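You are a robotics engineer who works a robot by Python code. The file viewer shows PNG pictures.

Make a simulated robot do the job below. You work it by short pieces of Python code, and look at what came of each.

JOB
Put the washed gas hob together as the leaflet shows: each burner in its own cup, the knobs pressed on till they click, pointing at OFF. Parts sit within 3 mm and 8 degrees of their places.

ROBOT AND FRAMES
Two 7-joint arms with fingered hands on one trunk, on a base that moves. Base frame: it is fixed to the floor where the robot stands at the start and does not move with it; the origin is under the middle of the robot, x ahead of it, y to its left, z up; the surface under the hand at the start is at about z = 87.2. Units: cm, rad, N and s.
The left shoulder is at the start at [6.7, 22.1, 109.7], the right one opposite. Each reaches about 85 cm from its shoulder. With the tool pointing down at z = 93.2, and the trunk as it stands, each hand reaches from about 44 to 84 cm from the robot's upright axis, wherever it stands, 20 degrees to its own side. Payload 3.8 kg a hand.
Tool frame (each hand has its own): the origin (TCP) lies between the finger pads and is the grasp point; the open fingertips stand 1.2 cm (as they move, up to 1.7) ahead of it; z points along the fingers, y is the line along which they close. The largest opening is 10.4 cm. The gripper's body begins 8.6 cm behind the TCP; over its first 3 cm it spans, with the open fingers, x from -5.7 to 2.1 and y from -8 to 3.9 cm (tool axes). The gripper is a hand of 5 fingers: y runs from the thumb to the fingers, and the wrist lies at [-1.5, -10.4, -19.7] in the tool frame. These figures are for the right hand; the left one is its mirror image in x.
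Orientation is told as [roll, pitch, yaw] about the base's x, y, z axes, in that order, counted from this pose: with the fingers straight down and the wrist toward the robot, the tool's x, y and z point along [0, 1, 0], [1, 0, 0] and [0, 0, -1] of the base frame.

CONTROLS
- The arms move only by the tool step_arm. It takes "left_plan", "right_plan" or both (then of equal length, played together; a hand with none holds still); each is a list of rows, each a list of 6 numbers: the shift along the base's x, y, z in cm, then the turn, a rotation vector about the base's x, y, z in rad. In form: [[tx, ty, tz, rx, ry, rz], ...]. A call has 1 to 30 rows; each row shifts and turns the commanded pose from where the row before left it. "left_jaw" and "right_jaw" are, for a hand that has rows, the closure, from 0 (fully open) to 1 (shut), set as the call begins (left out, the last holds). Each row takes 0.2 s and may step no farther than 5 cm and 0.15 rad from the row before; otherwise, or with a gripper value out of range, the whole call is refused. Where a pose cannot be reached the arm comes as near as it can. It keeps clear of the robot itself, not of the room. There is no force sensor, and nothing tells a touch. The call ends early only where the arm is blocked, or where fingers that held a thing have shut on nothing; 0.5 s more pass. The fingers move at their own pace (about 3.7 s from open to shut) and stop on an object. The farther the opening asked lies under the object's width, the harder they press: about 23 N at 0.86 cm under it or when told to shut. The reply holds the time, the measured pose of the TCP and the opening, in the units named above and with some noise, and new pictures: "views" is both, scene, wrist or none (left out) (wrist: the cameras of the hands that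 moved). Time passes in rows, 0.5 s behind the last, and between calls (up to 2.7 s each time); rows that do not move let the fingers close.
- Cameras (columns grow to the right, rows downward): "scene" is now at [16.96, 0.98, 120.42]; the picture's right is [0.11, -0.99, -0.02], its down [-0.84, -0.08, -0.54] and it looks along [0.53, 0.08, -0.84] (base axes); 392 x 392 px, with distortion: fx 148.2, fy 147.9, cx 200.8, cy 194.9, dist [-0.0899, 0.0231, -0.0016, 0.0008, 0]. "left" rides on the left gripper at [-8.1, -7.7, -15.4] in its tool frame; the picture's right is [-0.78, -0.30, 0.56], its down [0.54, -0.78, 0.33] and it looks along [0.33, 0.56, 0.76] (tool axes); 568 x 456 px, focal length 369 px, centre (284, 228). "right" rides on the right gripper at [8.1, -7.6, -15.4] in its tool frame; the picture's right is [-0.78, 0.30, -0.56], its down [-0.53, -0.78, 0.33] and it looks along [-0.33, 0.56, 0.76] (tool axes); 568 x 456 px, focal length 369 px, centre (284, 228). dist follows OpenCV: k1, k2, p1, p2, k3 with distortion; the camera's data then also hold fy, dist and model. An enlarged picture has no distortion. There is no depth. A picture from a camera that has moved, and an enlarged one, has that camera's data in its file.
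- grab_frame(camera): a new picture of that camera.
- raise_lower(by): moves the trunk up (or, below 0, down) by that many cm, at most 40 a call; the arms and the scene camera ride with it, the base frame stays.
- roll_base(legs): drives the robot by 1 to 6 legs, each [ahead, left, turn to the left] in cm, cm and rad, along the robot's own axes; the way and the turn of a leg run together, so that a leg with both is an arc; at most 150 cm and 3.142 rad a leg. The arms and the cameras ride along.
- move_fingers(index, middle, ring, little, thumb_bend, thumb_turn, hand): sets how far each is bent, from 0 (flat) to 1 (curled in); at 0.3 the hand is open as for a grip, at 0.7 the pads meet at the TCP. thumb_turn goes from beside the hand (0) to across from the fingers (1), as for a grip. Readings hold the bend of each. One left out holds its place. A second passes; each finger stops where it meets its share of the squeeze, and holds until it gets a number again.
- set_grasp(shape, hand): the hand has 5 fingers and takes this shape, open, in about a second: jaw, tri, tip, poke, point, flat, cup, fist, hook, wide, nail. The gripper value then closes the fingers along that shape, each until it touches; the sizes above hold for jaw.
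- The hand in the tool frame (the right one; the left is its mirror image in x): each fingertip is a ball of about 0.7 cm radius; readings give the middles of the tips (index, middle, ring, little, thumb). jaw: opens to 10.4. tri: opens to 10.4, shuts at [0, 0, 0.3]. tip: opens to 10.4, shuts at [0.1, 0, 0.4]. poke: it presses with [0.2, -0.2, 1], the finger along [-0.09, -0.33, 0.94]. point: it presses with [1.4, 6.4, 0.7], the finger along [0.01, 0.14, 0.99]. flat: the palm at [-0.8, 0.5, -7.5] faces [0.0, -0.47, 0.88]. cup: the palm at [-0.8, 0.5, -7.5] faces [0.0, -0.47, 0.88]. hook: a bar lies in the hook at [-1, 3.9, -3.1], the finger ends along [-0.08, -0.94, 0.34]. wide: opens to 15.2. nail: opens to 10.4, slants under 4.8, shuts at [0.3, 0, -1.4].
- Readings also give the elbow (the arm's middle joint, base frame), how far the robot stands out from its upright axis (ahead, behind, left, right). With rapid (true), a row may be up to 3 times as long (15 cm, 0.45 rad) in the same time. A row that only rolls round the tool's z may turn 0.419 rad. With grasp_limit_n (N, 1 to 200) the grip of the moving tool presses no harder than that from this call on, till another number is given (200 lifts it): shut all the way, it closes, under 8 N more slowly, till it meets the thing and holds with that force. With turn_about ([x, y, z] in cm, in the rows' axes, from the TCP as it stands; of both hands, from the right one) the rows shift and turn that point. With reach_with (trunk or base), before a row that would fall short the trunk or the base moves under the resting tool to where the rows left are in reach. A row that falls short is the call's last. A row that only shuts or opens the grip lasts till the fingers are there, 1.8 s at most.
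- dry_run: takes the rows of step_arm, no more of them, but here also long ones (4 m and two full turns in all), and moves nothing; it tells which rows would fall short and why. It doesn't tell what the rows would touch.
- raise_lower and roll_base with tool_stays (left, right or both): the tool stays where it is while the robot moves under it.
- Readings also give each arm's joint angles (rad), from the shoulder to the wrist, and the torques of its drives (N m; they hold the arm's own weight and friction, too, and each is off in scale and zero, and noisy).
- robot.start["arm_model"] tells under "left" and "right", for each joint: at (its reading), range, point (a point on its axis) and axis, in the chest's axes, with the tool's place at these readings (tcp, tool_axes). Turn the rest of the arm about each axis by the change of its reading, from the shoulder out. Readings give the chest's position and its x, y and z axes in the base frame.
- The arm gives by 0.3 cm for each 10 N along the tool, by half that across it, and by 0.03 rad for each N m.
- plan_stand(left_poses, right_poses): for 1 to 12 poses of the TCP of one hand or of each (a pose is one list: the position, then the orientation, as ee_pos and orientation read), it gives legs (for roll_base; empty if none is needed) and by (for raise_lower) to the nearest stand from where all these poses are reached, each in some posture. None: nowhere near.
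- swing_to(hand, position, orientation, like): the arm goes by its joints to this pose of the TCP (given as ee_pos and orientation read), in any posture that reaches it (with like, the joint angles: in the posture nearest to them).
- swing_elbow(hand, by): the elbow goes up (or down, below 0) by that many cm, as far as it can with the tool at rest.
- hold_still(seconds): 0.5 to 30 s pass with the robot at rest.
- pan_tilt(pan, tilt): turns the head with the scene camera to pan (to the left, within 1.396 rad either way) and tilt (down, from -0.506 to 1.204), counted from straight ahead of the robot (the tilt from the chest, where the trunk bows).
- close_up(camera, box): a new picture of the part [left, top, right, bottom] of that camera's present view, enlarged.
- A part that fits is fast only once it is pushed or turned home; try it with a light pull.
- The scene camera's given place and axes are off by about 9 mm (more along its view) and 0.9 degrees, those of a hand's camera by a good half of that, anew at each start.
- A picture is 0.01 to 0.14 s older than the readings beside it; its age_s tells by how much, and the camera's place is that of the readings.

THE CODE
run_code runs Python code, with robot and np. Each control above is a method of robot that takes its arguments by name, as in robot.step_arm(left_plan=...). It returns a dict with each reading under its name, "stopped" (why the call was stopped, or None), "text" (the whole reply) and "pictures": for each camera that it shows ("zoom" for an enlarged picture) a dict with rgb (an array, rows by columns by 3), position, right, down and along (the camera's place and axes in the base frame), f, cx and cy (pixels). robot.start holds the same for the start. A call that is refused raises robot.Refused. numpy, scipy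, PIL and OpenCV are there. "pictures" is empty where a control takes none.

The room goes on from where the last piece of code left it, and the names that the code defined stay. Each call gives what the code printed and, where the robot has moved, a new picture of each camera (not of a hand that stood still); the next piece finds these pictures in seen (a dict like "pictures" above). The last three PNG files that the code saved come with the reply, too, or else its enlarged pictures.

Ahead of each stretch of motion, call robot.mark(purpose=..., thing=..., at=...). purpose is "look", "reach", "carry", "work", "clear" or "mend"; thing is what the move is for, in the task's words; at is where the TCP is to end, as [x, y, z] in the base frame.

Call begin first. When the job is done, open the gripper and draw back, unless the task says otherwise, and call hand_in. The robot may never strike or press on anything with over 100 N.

Request:
begin()

```text
The code runs in /workdir/runs/start0.
time: 0.0
left_ee_pos: [32.84, 50.01, 118.46]
left_orientation: [0.0, -0.001, 0.0]
left_finger_gap: 10.37
left_shape: jaw
left_bend: [0.3, 0.3, 0.3, 0.3, 0.3, 0.97]
left_fingertips: [[-0.58, 5.79, 0.32], [1.1, 5.87, 0.4], [2.82, 6.0, 0.0], [4.32, 5.63, -1.92], [-0.02, -5.88, 0.23]]
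left_joint angles: [-0.145, 1.457, 1.431, 1.773, 1.599, -2.011, 0.099]
left_joint torques: [4.8, 12.04, 4.5, -0.32, -0.13, 0.87, -0.05]
left_elbow: [7.03, 51.45, 109.11]
right_ee_pos: [43.0, 1.88, 106.8]
right_orientation: [0.0, 0.0, 0.0]
right_finger_gap: 10.37
right_shape: jaw
right_bend: [0.3, 0.3, 0.3, 0.3, 0.3, 0.97]
right_fingertips: [[0.59, 5.79, 0.28], [-1.07, 5.95, 0.44], [-2.8, 5.86, 0.09], [-4.29, 5.7, -1.93], [-0.03, -5.91, 0.15]]
right_joint angles: [1.822, 0.337, -1.091, 2.016, 1.133, -2.011, 1.442]
right_joint torques: [13.45, 0.31, 10.17, 0.04, -0.64, 0.09, -0.02]
right_elbow: [35.07, -29.45, 112.48]
trunk travel left (down, up): [-18.0, 27.7]
robot x, y, heading: [0.01, -0.05, -0.0]
stands out: [50.6, 33.5, 56.7, 35.7]
chest position: [2.85, 0.13, 110.42]
chest axes: [[0.9799, 0.0, -0.1996], [0.0, 1.0, -0.0001], [0.1996, 0.0001, 0.9799]]
head pan, tilt: [0.108, 0.805]
at 0 s; pictures: scene, right, left
```

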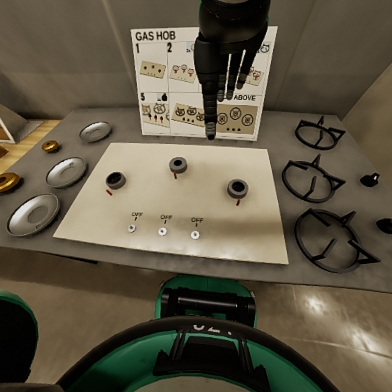

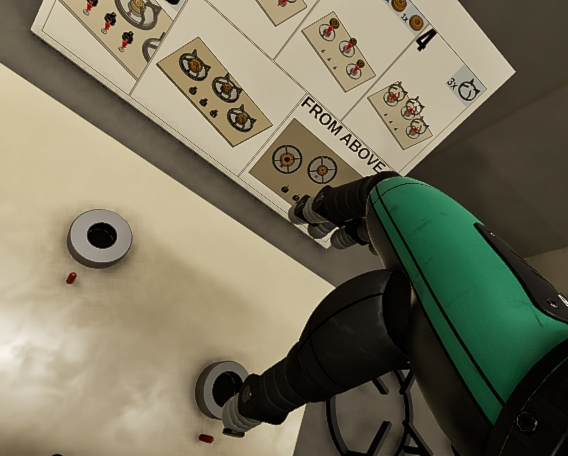

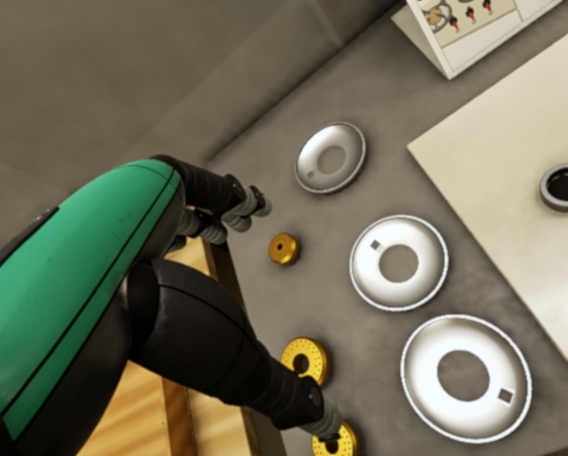

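```python
from PIL import Image
import cv2, json
print(robot.start.keys())
print(robot.start['arm_model'])
for k,v in robot.start['pictures'].items():
    print(k,{a:b for a,b in v.items() if a!='rgb'})
def save(p,name):
    Image.fromarray(p['rgb'] if isinstance(p,dict) else p).save(name)
r=robot.close_up(camera='scene',box=[125,20,285,150])
print(r['text']); z=r['pictures']['zoom']; print(z['rgb'].shape,{a:b for a,b in z.items() if a!='rgb'})
save(z,'a.png')
r=robot.close_up(camera='right',box=[220,0,520,250]); save(r['pictures']['zoom'],'b.png')
r=robot.close_up(camera='right',box=[20,0,290,200]); save(r['pictures']['zoom'],'c.png')
```

```text
dict_keys(['stopped', 'text', 'time', 'left_ee_pos', 'left_orientation', 'left_finger_gap', 'left_shape', 'left_bend', 'left_fingertips', 'left_joint angles', 'left_joint torques', 'left_elbow', 'right_ee_pos', 'right_orientation', 'right_finger_gap', 'right_shape', 'right_bend', 'right_fingertips', 'right_joint angles', 'right_joint torques', 'right_elbow', 'trunk travel left (down, up)', 'robot x, y, heading', 'stands out', 'chest position', 'chest axes', 'head pan, tilt', 'pictures', 'arm_model'])
{'left': {'at': [-0.14539, 1.45735, 1.43082, 1.7736, 1.59802, -2.0101, 0.09966], 'range': [[-1.15192, 2.96706], [-0.40143, 2.56563], [-2.56563, 2.56563], [0.03491, 2.51327], [-2.86234, 2.86234], [-2.00713, 2.00713], [-3.00197, 3.00197]], 'point': [[3.97, 15.19, 0.02], [3.97, 22.1, 0.02], [3.83, 30.8, -0.96], [4.32, 51.44, -0.42], [7.35, 53.44, 9.86], [13.55, 51.42, 31.19], [17.67, 51.42, 27.54]], 'axis': [[0.0, -1.0, -0.0001], [0.9895, 0.0, -0.1446], [0.0164, -0.9936, 0.1119], [0.9598, -0.0157, -0.2803], [-0.2778, 0.0904, -0.9564], [-0.0665, -0.995, -0.0747], [-0.7492, 0.0004, 0.6623]], 'slides': [False, False, False, False, False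, False, False], 'tcp': [27.72, 49.92, 13.95], 'tool_axes': [[0.0006, 1.0, 0.0001], [0.9798, -0.0006, 0.1997], [0.1997, 0.0, -0.9798]]}, 'right': {'at': [1.82143, 0.33667, -1.08996, 2.01533, 1.13237, -2.0101, 1.44094], 'range': [[-1.15192, 2.96706], [-0.40143, 2.56563], [-2.56563, 2.56563], [0.03491, 2.51327], [-2.86234, 2.86234], [-2.00713, 2.00713], [-3.00197, 3.00197]], 'point': [[3.97, -15.22, 0.02], [3.97, -22.12, 0.02], [11.98, -25.02, 2.07], [31.17, -29.3, 8.4], [31.3, -19.7, 13.57], [25.93, 0.32, 21.81], [30.05, 0.32, 18.16]], 'axis': [[0.0, -1.0, -0.0001], [0.2483, 0.0001, -0.9687], [0.9143, -0.3304, 0.2343], [-0.3681, -0.4366, 0.8209], [-0.2407, 0.8975, 0.3695], [0.6569, -0.1296, 0.7428], [0.7491, -0.0002, -0.6625]], 'slides': [False, False, False, False, False, False, False], 'tcp': [40.1, 1.82, 4.56], 'tool_axes': [[0.0002, 1.0, -0.0001], [0.9799, -0.0002, 0.1995], [0.1995, -0.0001, -0.9799]]}}
scene {'position': array([ 16.96,   0.98, 120.42]), 'right': array([ 0.1064, -0.9941, -0.0215]), 'down': array([-0.8403, -0.0783, -0.5364]), 'along': array([ 0.5316,  0.0751, -0.8437]), 'f': 148.2, 'cx': 200.8, 'cy': 194.9, 'fy': 147.9, 'dist': array([-0.0899,  0.0231, -0.0016,  0.0008,  0.    ]), 'model': 'radial', 'age_s': 0.028}
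right {'position': array([ 35.3 ,   9.85, 122.22]), 'right': array([ 0.296 , -0.7767,  0.5561]), 'down': array([-0.777 , -0.5343, -0.3327]), 'along': array([ 0.5555, -0.3336, -0.7617]), 'f': 368.7, 'cx': 284.0, 'cy': 228.0, 'age_s': 0.042}
left {'position': array([ 25.19,  41.76, 133.95]), 'right': array([-0.2964, -0.775 , -0.5582]), 'down': array([-0.7764,  0.5358, -0.3316]), 'along': array([ 0.5561,  0.3351, -0.7606]), 'f': 368.7, 'cx': 284.0, 'cy': 228.0, 'age_s': 0.032}
2.25 times; it has an f, cx and cy of its own
(392, 392, 3) {'position': array([ 16.96,   0.98, 120.42]), 'right': array([ 0.1064, -0.9941, -0.0215]), 'down': array([-0.8403, -0.0783, -0.5364]), 'along': array([ 0.5316,  0.0751, -0.8437]), 'f': 333.0, 'cx': 186.4, 'cy': 461.2, 'age_s': 0.028}
at 0 s; pictures: a.png, b.png, c.png
```

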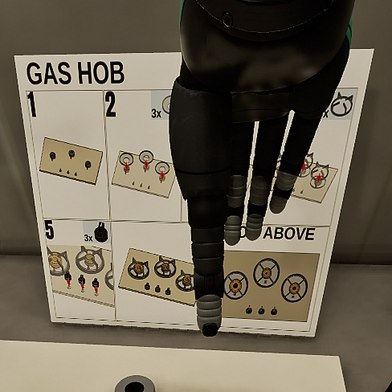

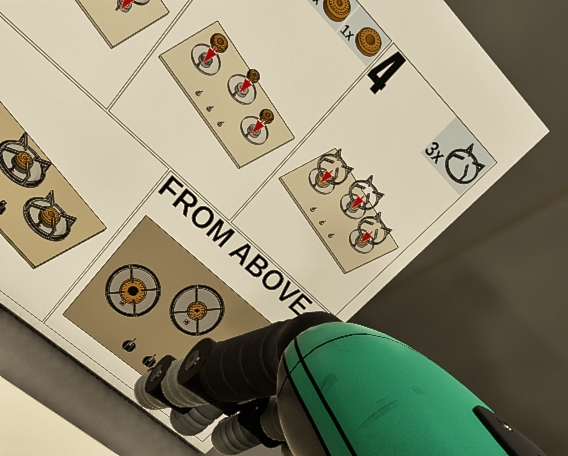

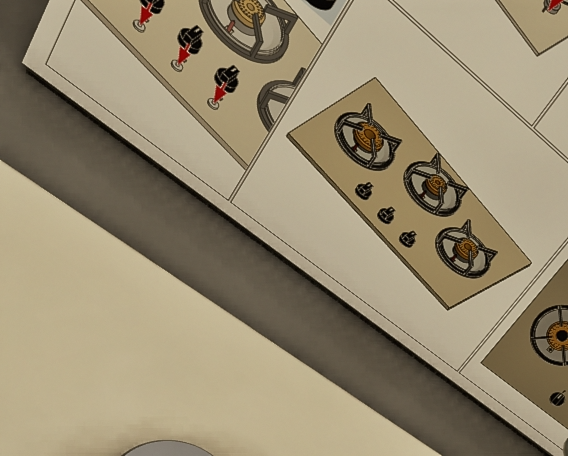

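```python
def zoom(cam,box,name=None,scale=None):
    r=robot.close_up(camera=cam,box=[float(b) for b in box]); z=r['pictures']['zoom']
    if name:
        im=Image.fromarray(z['rgb'])
        if scale: im=im.resize((int(im.width*scale),int(im.height*scale)),Image.BICUBIC)
        im.save(name)
    return z
z=zoom('scene',[205,90,265,140],'a.png',2.5)
z=zoom('right',[250,120,360,210],'b.png',2)
z=zoom('scene',[160,35,215,90],'c.png',2.5)
```

```text
at 0 s; pictures: a.png, b.png, c.png
```

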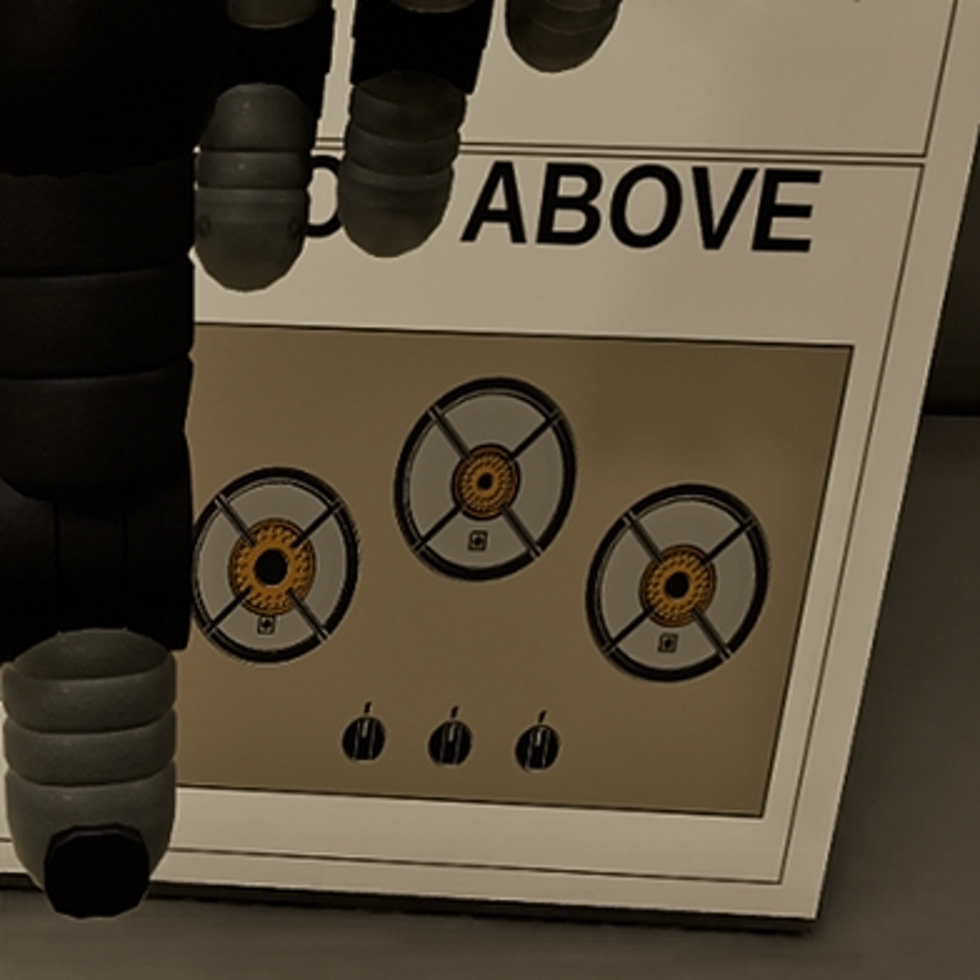

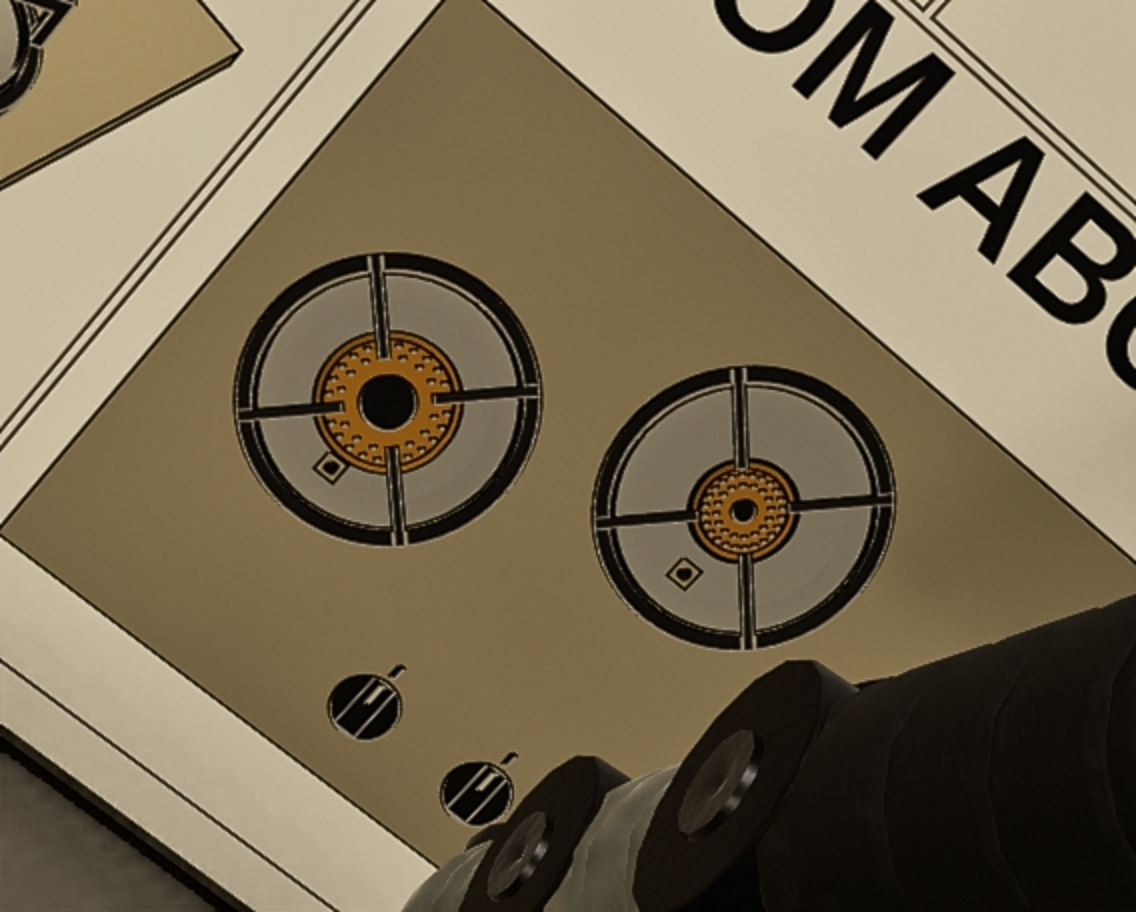

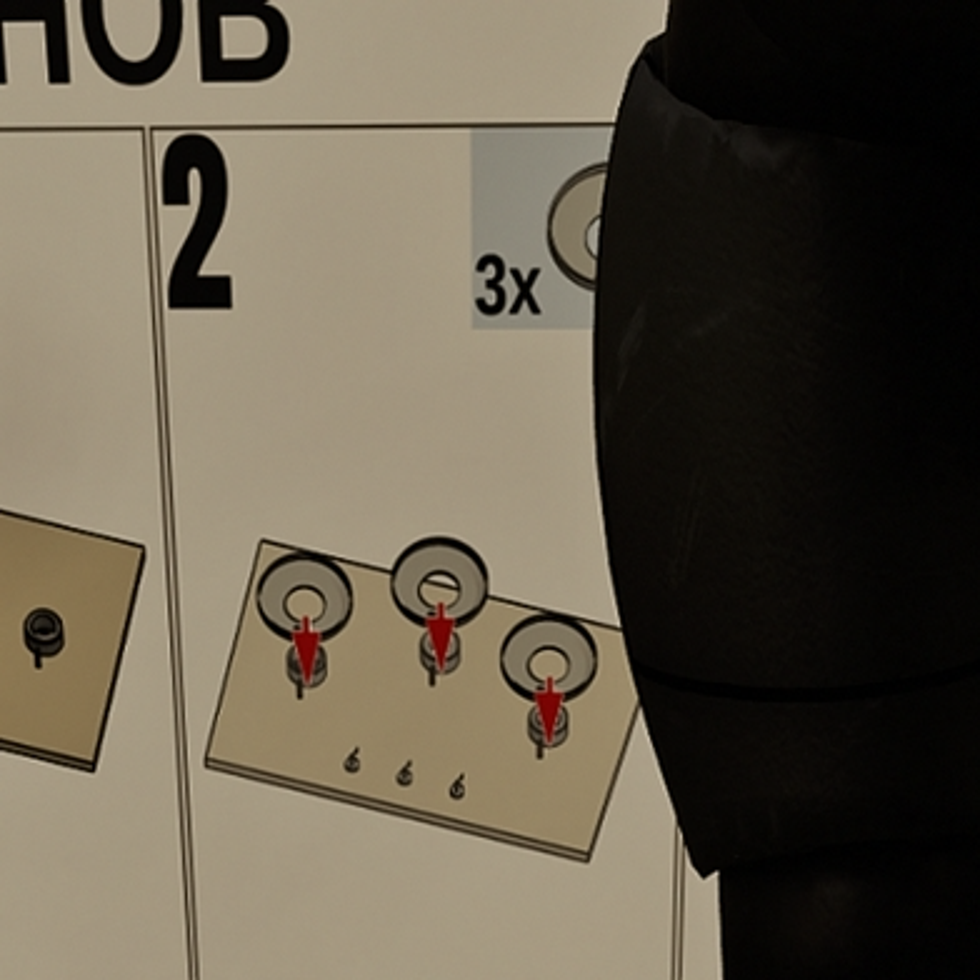

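```python
z=zoom('left',[250,180,568,456],'a.png',2)
z=zoom('scene',[275,105,392,280],'b.png',2.5)
z=zoom('scene',[90,140,260,250],'c.png',2.5)
```

```text
at 0 s; pictures: a.png, b.png, c.png
```

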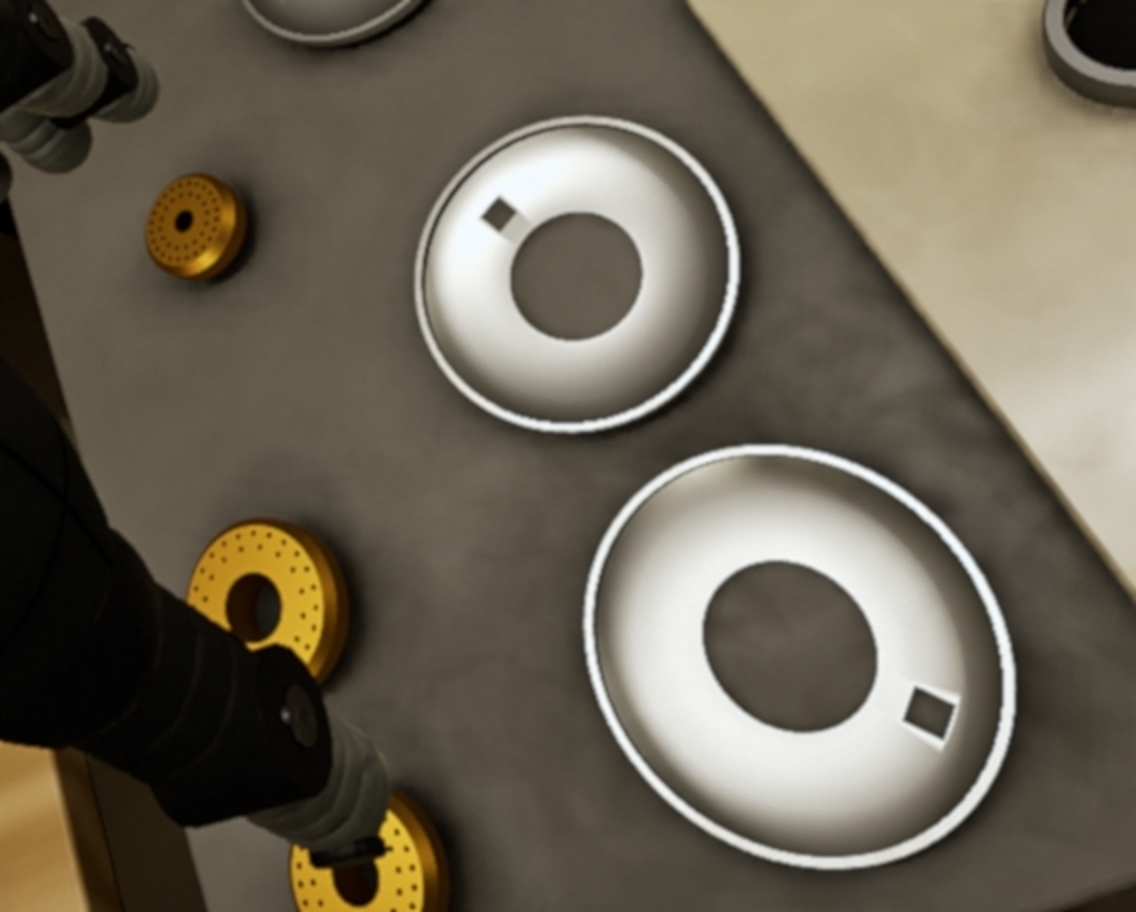

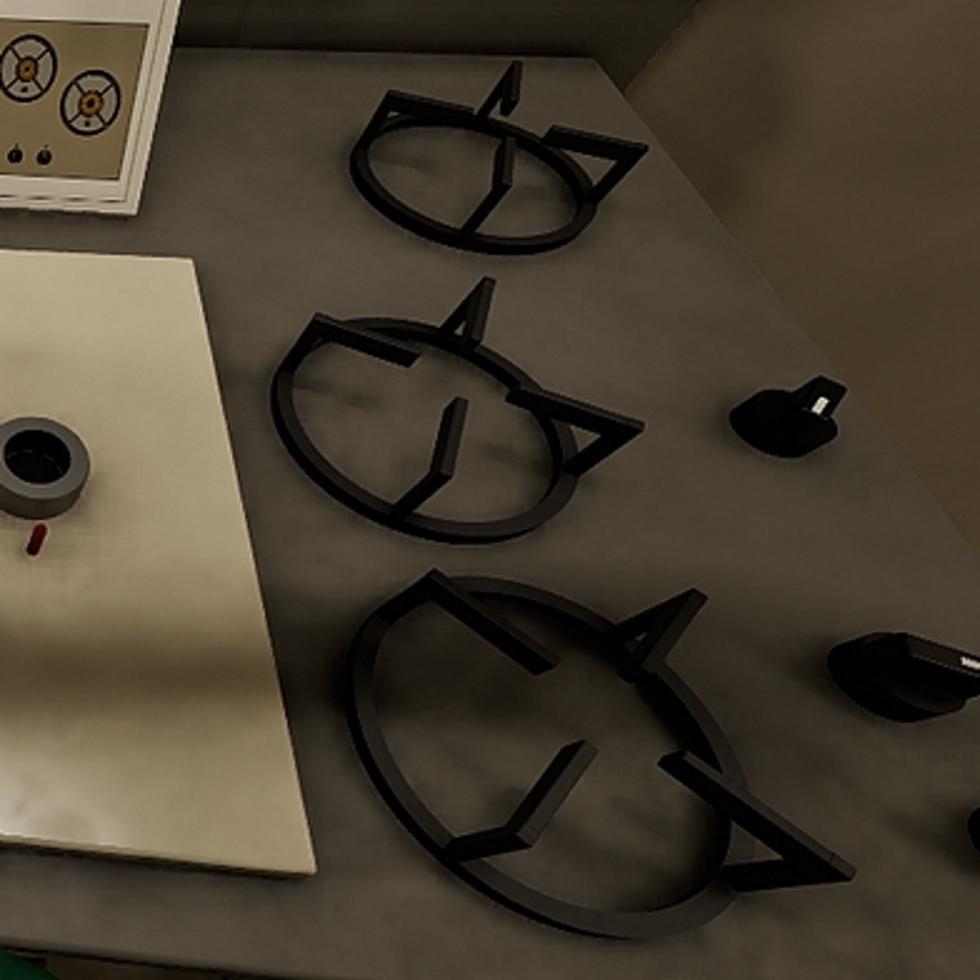

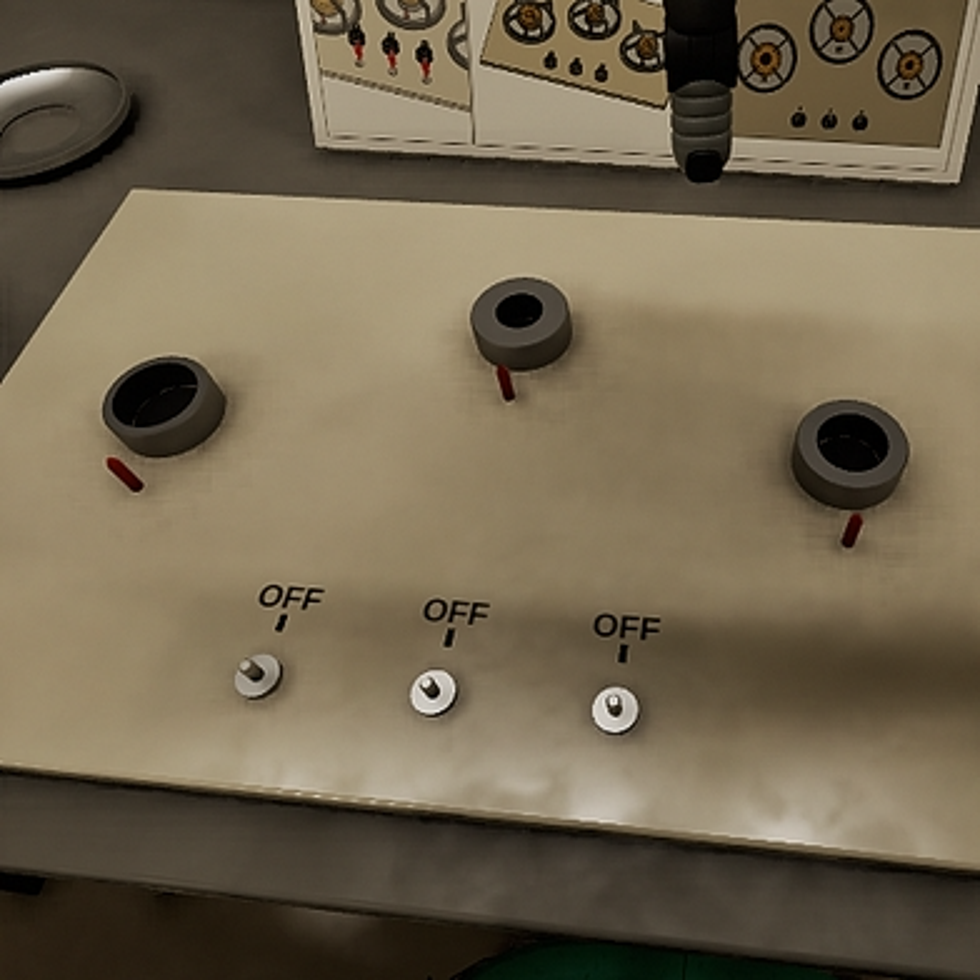

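```python
def ray(p,u,v):
    fx=p['f']; fy=p.get('fy',fx)
    x=(u-p['cx'])/fx; y=(v-p['cy'])/fy
    if 'dist' in p:
        K=np.array([[fx,0,p['cx']],[0,fy,p['cy']],[0,0,1]])
        x,y=cv2.undistortPointsIter(np.array([[[u,v]]],float),K,np.array(p['dist'],float),None,None,(3,100,1e-9))[0,0]
    d=x*np.array(p['right'])+y*np.array(p['down'])+np.array(p['along'])
    return np.array(p['position'],float),d/np.linalg.norm(d)
def onz(p,u,v,z):
    o,d=ray(p,u,v); return o+d*(z-o[2])/d[2]
def proj(p,P):
    P=np.asarray(P,float)-np.array(p['position'])
    zc=P@np.array(p['along']); x=P@np.array(p['right'])/zc; y=P@np.array(p['down'])/zc
    if 'dist' in p:
        k1,k2,p1,p2,k3=p['dist']; r2=x*x+y*y; k=1+k1*r2+k2*r2**2+k3*r2**3
        x,y=x*k+2*p1*x*y+p2*(r2+2*x*x), y*k+p1*(r2+2*y*y)+2*p2*x*y
    u=x*p['f']+p['cx']; v=y*p.get('fy',p['f'])+p['cy']
    u=np.where(zc>0,u,-1e4)
    return np.stack([u,v],-1)
def tri(obs):
    A=np.zeros((3,3));b=np.zeros(3); rs=[]
    for p,u,v in obs:
        o,d=ray(p,u,v); M=np.eye(3)-np.outer(d,d); A+=M;b+=M@o; rs.append((o,M))
    P=np.linalg.solve(A,b)
    return P,[float(np.linalg.norm(M@(P-o))) for o,M in rs]
def ortho(ps,x0,x1,y0,y1,z,res=10,grid=5):
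    # picture: up = +x, left = +y
    xs=np.arange(x1,x0,-1/res); ys=np.arange(y1,y0,-1/res)
    Y,X=np.meshgrid(ys,xs); P=np.stack([X,Y,np.full_like(X,z)],-1)
    out=np.zeros(X.shape+(3,),np.uint8)
    if isinstance(ps,dict): ps=[ps]
    for p in ps:
        uv=proj(p,P).astype(np.float32); h,w=p['rgb'].shape[:2]
        im=cv2.remap(p['rgb'],uv[...,0],uv[...,1],cv2.INTER_CUBIC)
        m=(uv[...,0]>1)&(uv[...,0]<w-2)&(uv[...,1]>1)&(uv[...,1]<h-2)
        out[m]=im[m]
    if grid:
        ov=out.copy()
        for x in np.arange(np.ceil(x0/grid)*grid,x1,grid):
            r=int(round((x1-x)*res)); cv2.line(ov,(0,r),(out.shape[1],r),(0,200,255),1); cv2.putText(out,'%g'%x,(2,r-2),0,0.4,(255,0,255),1);cv2.putText(ov,'%g'%x,(2,r-2),0,0.4,(255,0,255),1)
        for y in np.arange(np.ceil(y0/grid)*grid,y1,grid):
            c=int(round((y1-y)*res)); cv2.line(ov,(c,0),(c,out.shape[0]),(0,200,255),1); cv2.putText(out,'%g'%y,(c+2,10),0,0.4,(255,0,255),1);cv2.putText(ov,'%g'%y,(c+2,10),0,0.4,(255,0,255),1)
        out=cv2.addWeighted(out,0.7,ov,0.3,0)
    return out
tiles=[]
for v in (100,195):
    for u in (0,97,195,292):
        tiles.append(zoom('scene',[u,v,u+100,v+100]))
S0=robot.start['pictures']
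save(ortho(tiles,15,75,-65,65,87.2,10),'a.png')
save(ortho(S0['left'],15,75,0,65,87.2,14),'b.png')
save(ortho(S0['right'],15,75,-40,25,87.2,14),'c.png')
```

```text
at 0 s; pictures: a.png, b.png, c.png
```

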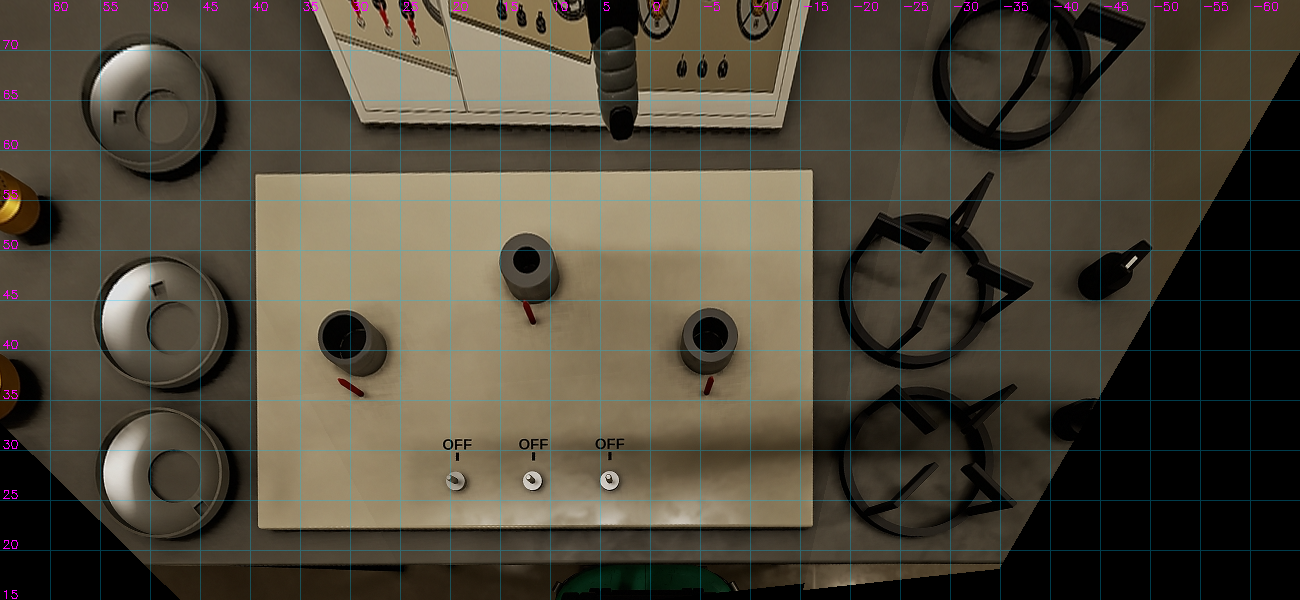

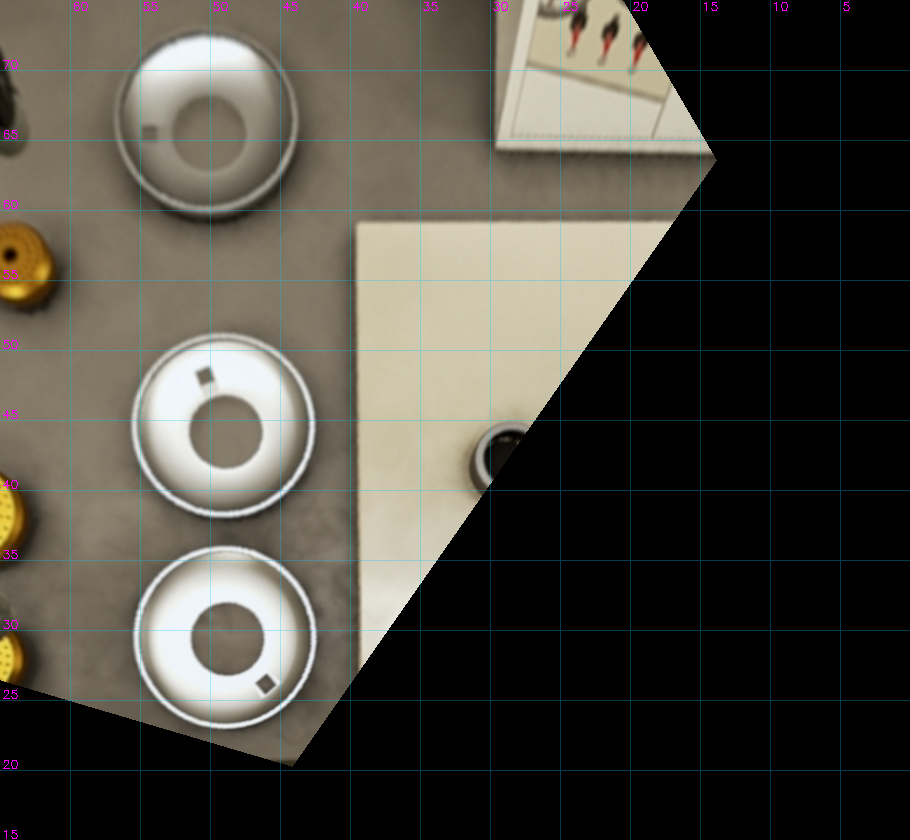

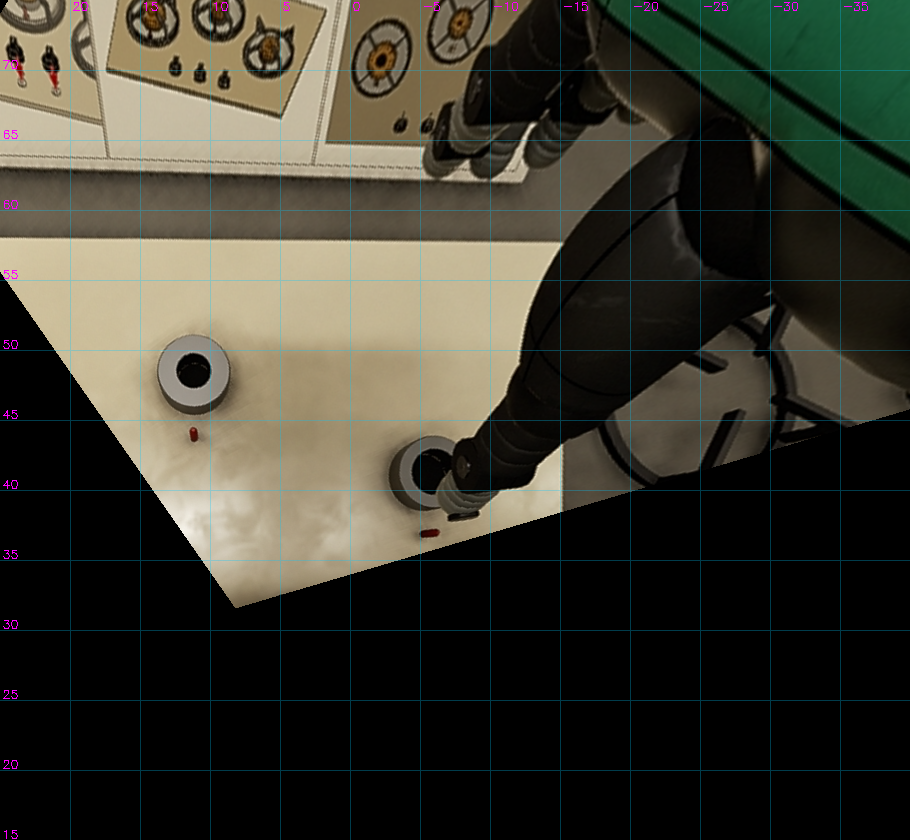

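```python
import time
t=time.time()
for i in range(3):
    r=robot.grab_frame(camera='right'); p=r['pictures']['right']; print(r.keys() if i==0 else '',p['position'],p['right'],p['along'])
print(time.time()-t)
def zat(cam,P,half,name=None,scale=None,ref=None):
    # zoom round world point P with half size in cm
    p=ref or robot.grab_frame(camera=cam)['pictures'][cam]
    P=np.array(P,float)
    pts=np.array([P+half*np.array(d) for d in [(1,0,0),(-1,0,0),(0,1,0),(0,-1,0),(.7,.7,0),(-.7,.7,0),(.7,-.7,0),(-.7,-.7,0)]])
    uv=proj(p,pts); lo=uv.min(0); hi=uv.max(0); h,w=p['rgb'].shape[:2]
    box=[max(0,lo[0]),max(0,lo[1]),min(w,hi[0]),min(h,hi[1])]
    return zoom(cam,box,name,scale)
z=zat('scene',[27,11.7,88],4,'a.png',2.5);print(z['f'])
z=zat('scene',[27.5,48,87.5],8,'b.png',2.5);print(z['f'])
z=zat('scene',[39,-5.5,88],5,'c.png',2.5);print(z['f'])
```

```text
dict_keys(['stopped', 'text', 'taken', 'pictures']) [ 35.3    9.85 122.22] [ 0.296  -0.7767  0.5561] [ 0.5555 -0.3336 -0.7617]
 [ 35.3    9.85 122.22] [ 0.296  -0.7767  0.5561] [ 0.5555 -0.3336 -0.7617]
 [ 35.3    9.85 122.22] [ 0.296  -0.7767  0.5561] [ 0.5555 -0.3336 -0.7617]
1.544468641281128
1656.5
775.2
1494.3
at 0 s; pictures: a.png, b.png, c.png
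```

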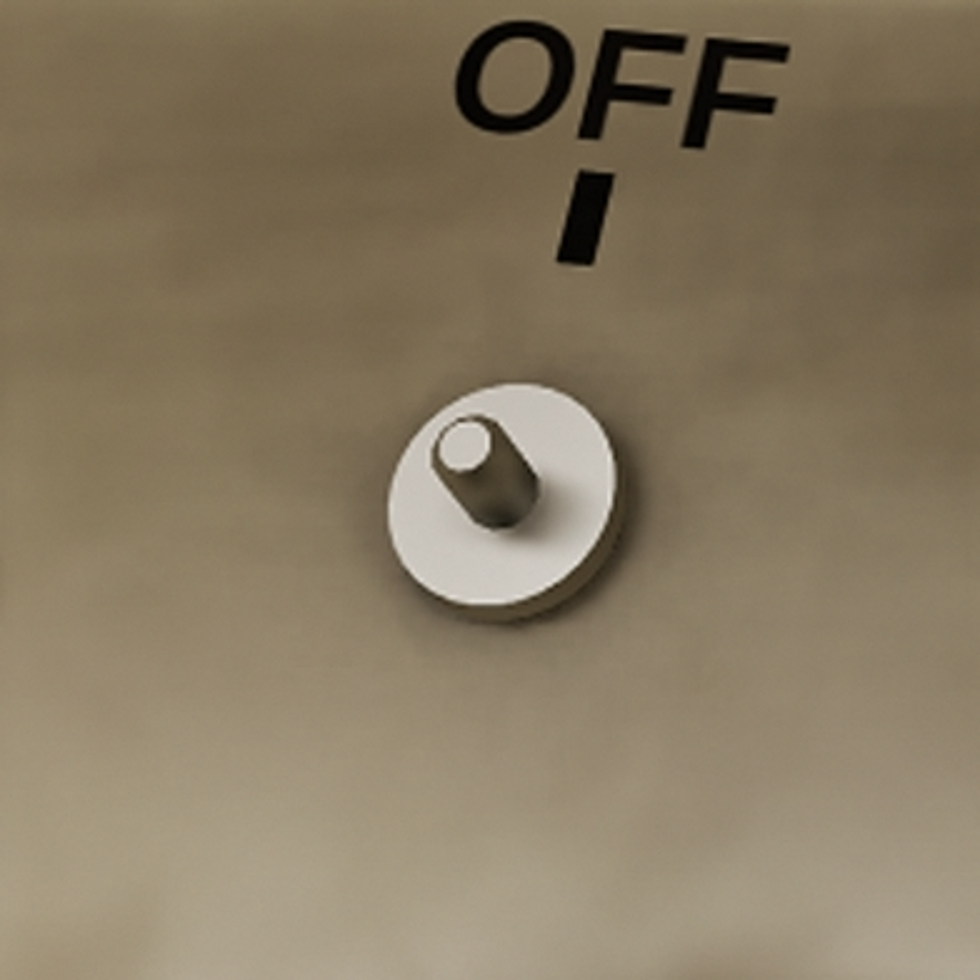

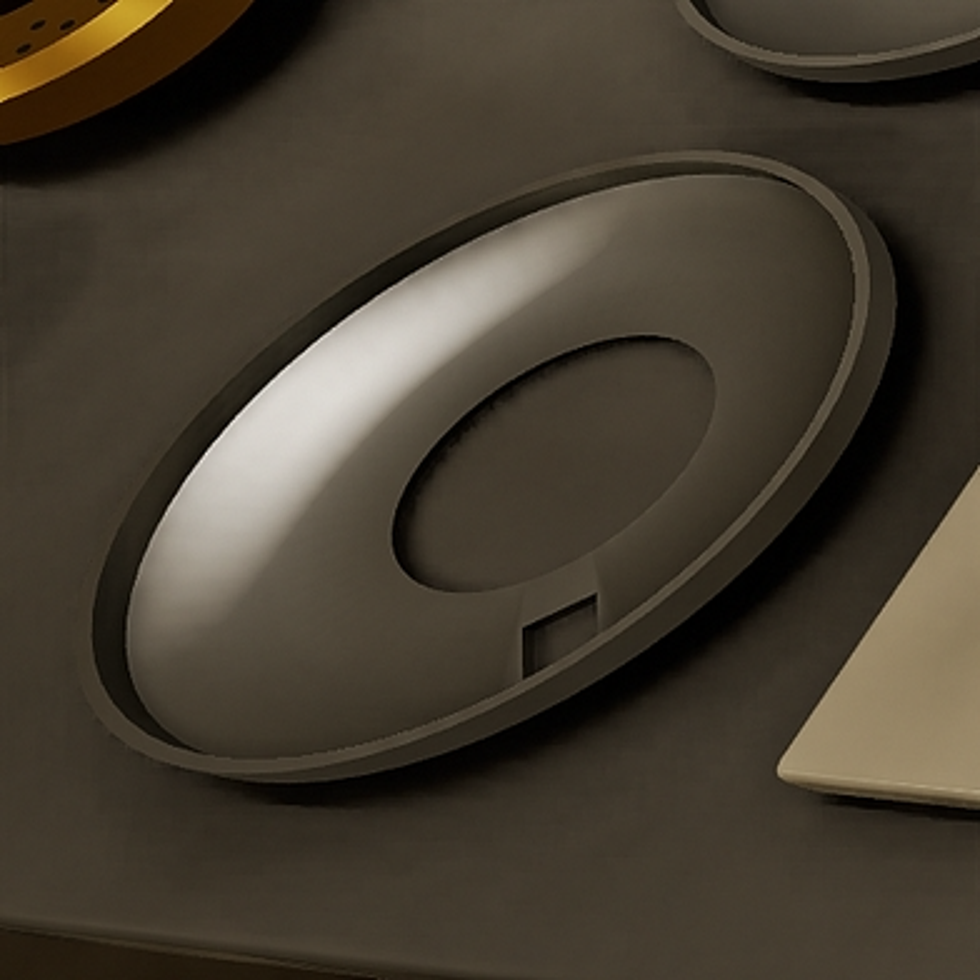

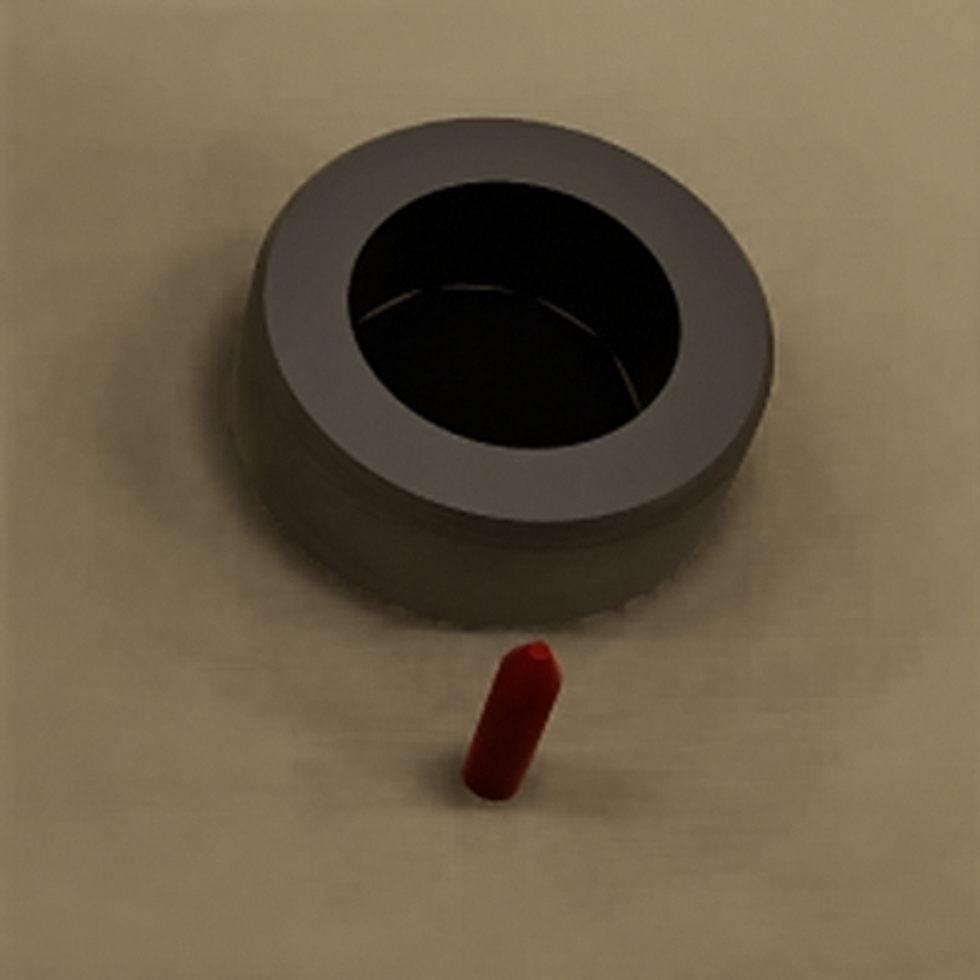

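```python
import pickle
VIEWS={}
LAST=robot.start
def capture(cam,name,box=None,mag=5.0):
    full=robot.grab_frame(camera=cam)['pictures'][cam]; h,w=full['rgb'].shape[:2]
    if box is None: box=[0,0,w,h]
    tw,th=w/mag,h/mag
    nx=max(1,int(np.ceil((box[2]-box[0]-tw)/(tw*0.9)))+1); ny=max(1,int(np.ceil((box[3]-box[1]-th)/(th*0.9)))+1)
    ts=[]
    for v in np.linspace(box[1],max(box[1],box[3]-th),ny):
        for u in np.linspace(box[0],max(box[0],box[2]-tw),nx):
            ts.append(zoom(cam,[u,v,min(w,u+tw),min(h,v+th)]))
    VIEWS[name]=dict(cam=cam,full=full,tiles=ts,read={k:v for k,v in LAST.items() if k not in('pictures',)},z={})
    return VIEWS[name]
t=time.time()
capture('scene','s0',[0,20,392,290])
capture('right','r0',mag=4)
capture('left','l0',[150,0,568,456],mag=4)
print(time.time()-t,[(k,len(v['tiles'])) for k,v in VIEWS.items()])
z=zat('scene',[29,-27,88],9.5,'a.png',2.5);print(z['f']); VIEWS['s0']['z']['g1']=z
z=zat('scene',[46,-27,88],9.5,'b.png',2.5);print(z['f']); VIEWS['s0']['z']['g2']=z
z=zat('scene',[47.5,-45.5,88],4,'c.png',2.5);print(z['f']); VIEWS['s0']['z']['k3']=z
```

```text
34.710522174835205 [('s0', 24), ('r0', 25), ('l0', 20)]
587.6
793.4
1700.5
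at 0 s; pictures: a.png, b.png, c.png
```

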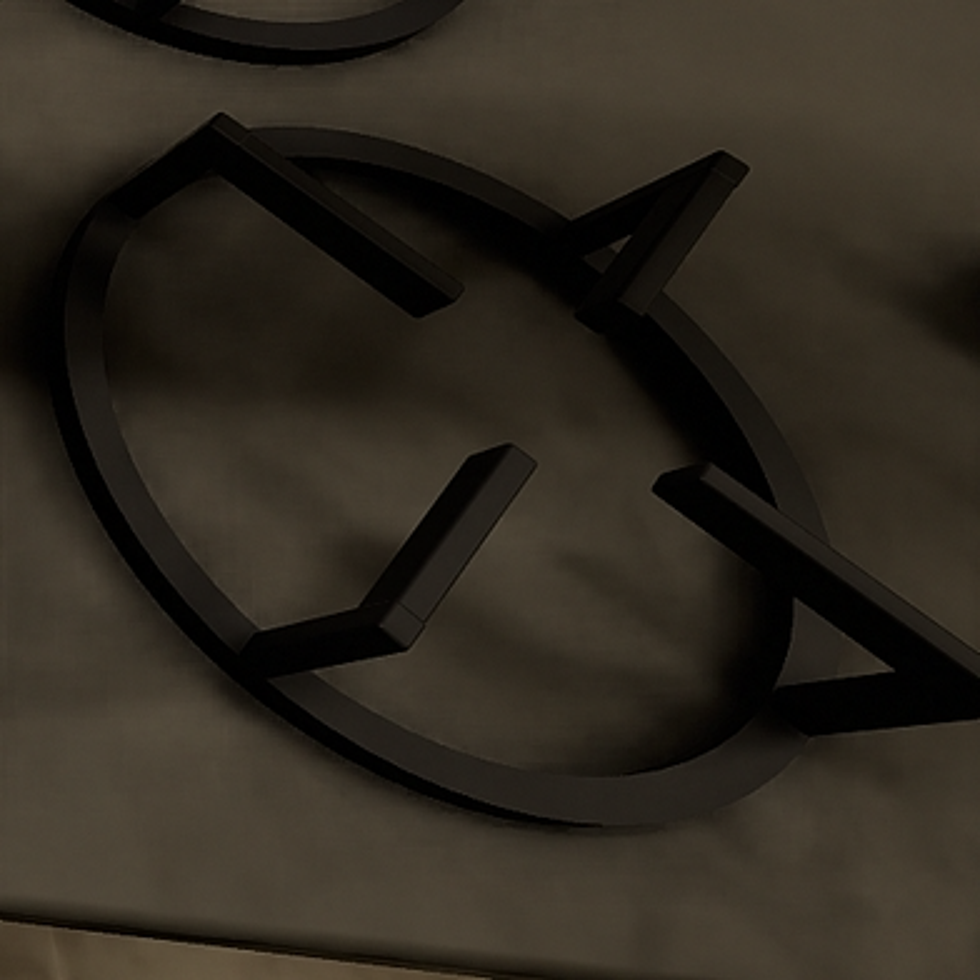

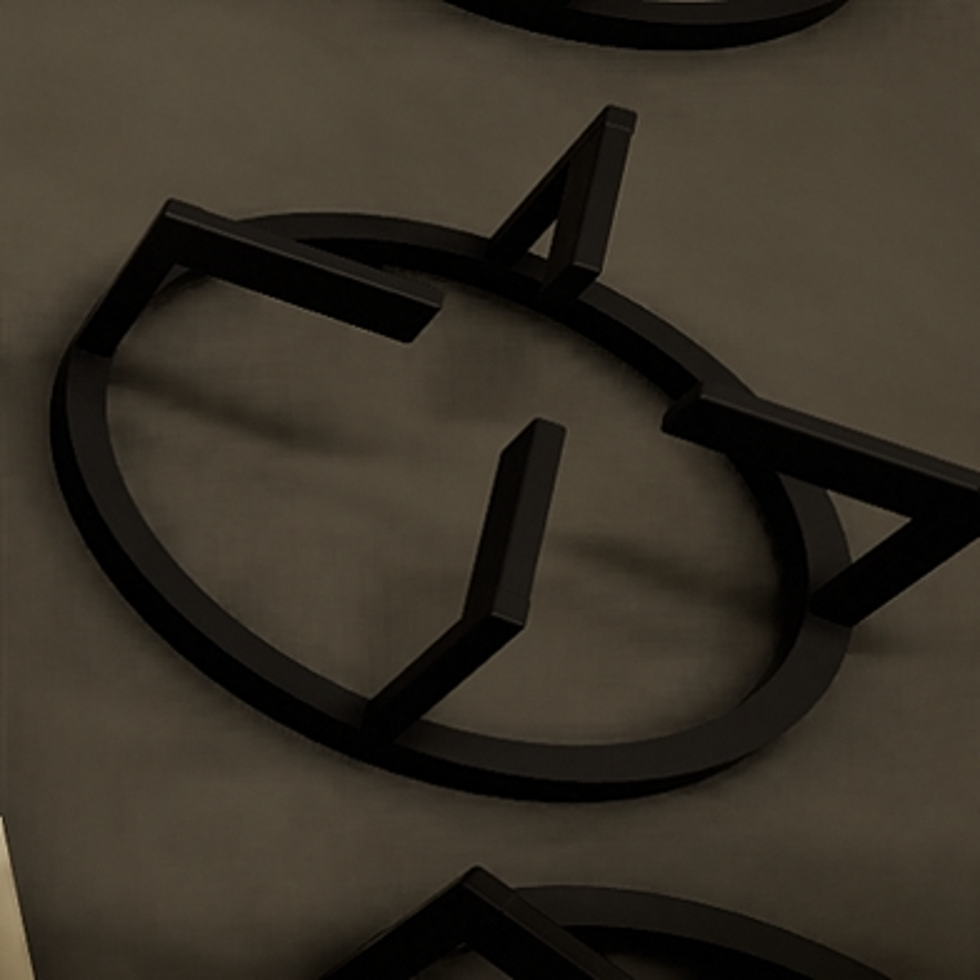

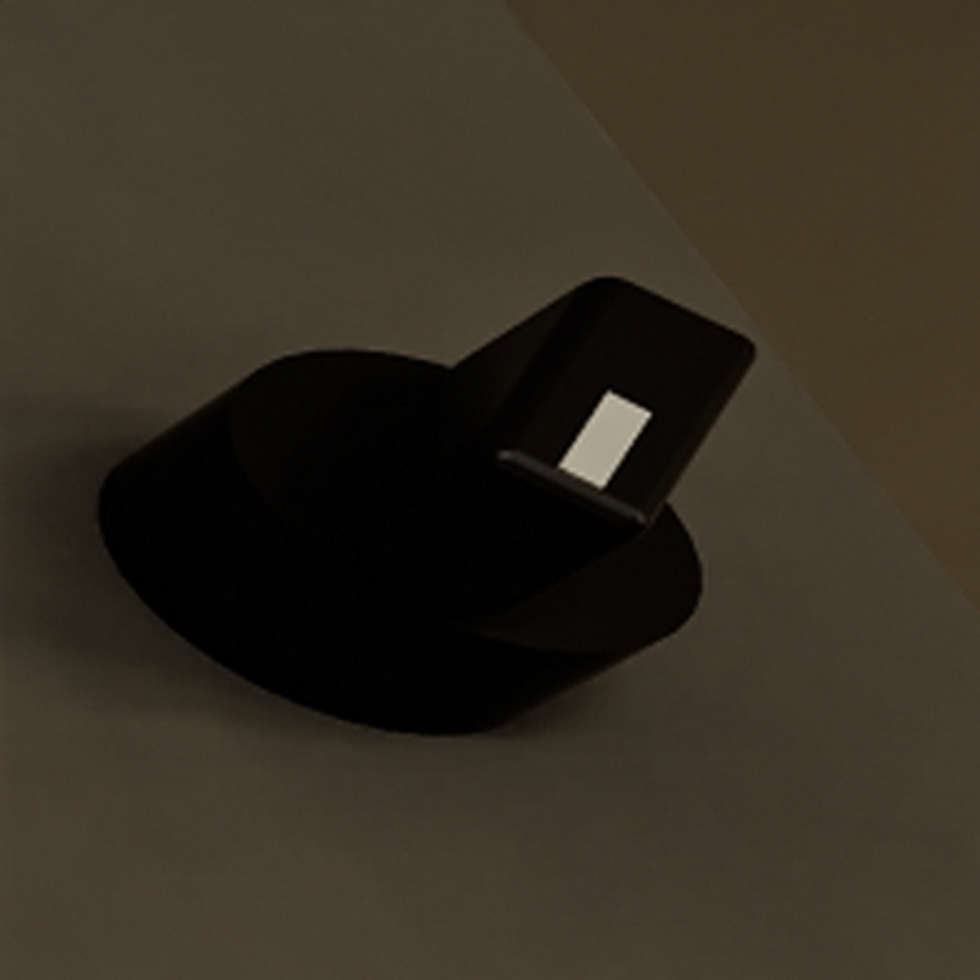

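```python
robot.mark(purpose='look',thing='knobs and pan supports',at=[43.0,1.9,106.8])
LAST=robot.pan_tilt(pan=-0.75,tilt=0.7)
print(LAST['text'])
v=capture('scene','s1',[0,60,392,300])
save(ortho(v['tiles'],10,80,-65,15,87.2,14),'a.png')
Image.fromarray(v['full']['rgb']).resize((980,980),Image.BICUBIC).save('b.png')
```

```text
time: 1.6
left_ee_pos: [32.83, 50.01, 118.46]
left_orientation: [0.0, -0.001, 0.0]
left_finger_gap: 10.37
left_shape: jaw
left_bend: [0.3, 0.3, 0.3, 0.3, 0.3, 0.97]
left_fingertips: [[-0.58, 5.79, 0.32], [1.1, 5.87, 0.4], [2.82, 6.0, 0.0], [4.32, 5.63, -1.92], [-0.02, -5.88, 0.23]]
left_joint angles: [-0.145, 1.457, 1.431, 1.773, 1.599, -2.011, 0.099]
left_joint torques: [4.82, 12.13, 4.55, -0.23, -0.13, 0.85, 0.0]
left_elbow: [7.03, 51.45, 109.11]
right_ee_pos: [43.0, 1.87, 106.8]
right_orientation: [0.0, 0.0, 0.0]
right_finger_gap: 10.37
right_shape: jaw
right_bend: [0.3, 0.3, 0.3, 0.3, 0.3, 0.97]
right_fingertips: [[0.59, 5.79, 0.28], [-1.07, 5.95, 0.44], [-2.8, 5.86, 0.09], [-4.29, 5.7, -1.93], [-0.03, -5.91, 0.15]]
right_joint angles: [1.822, 0.337, -1.091, 2.016, 1.133, -2.011, 1.442]
right_joint torques: [13.79, 0.35, 9.74, 0.08, -0.63, 0.07, 0.02]
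right_elbow: [35.07, -29.45, 112.48]
trunk travel left (down, up): [-18.0, 27.7]
robot x, y, heading: [0.01, -0.05, -0.0]
stands out: [50.6, 33.5, 56.7, 35.7]
chest position: [2.85, 0.13, 110.42]
chest axes: [[0.9799, 0.0, -0.1996], [0.0, 1.0, -0.0001], [0.1996, 0.0001, 0.9799]]
head pan, tilt: [-0.75, 0.7]
at 2 s; pictures: scene, a.png, b.png
```

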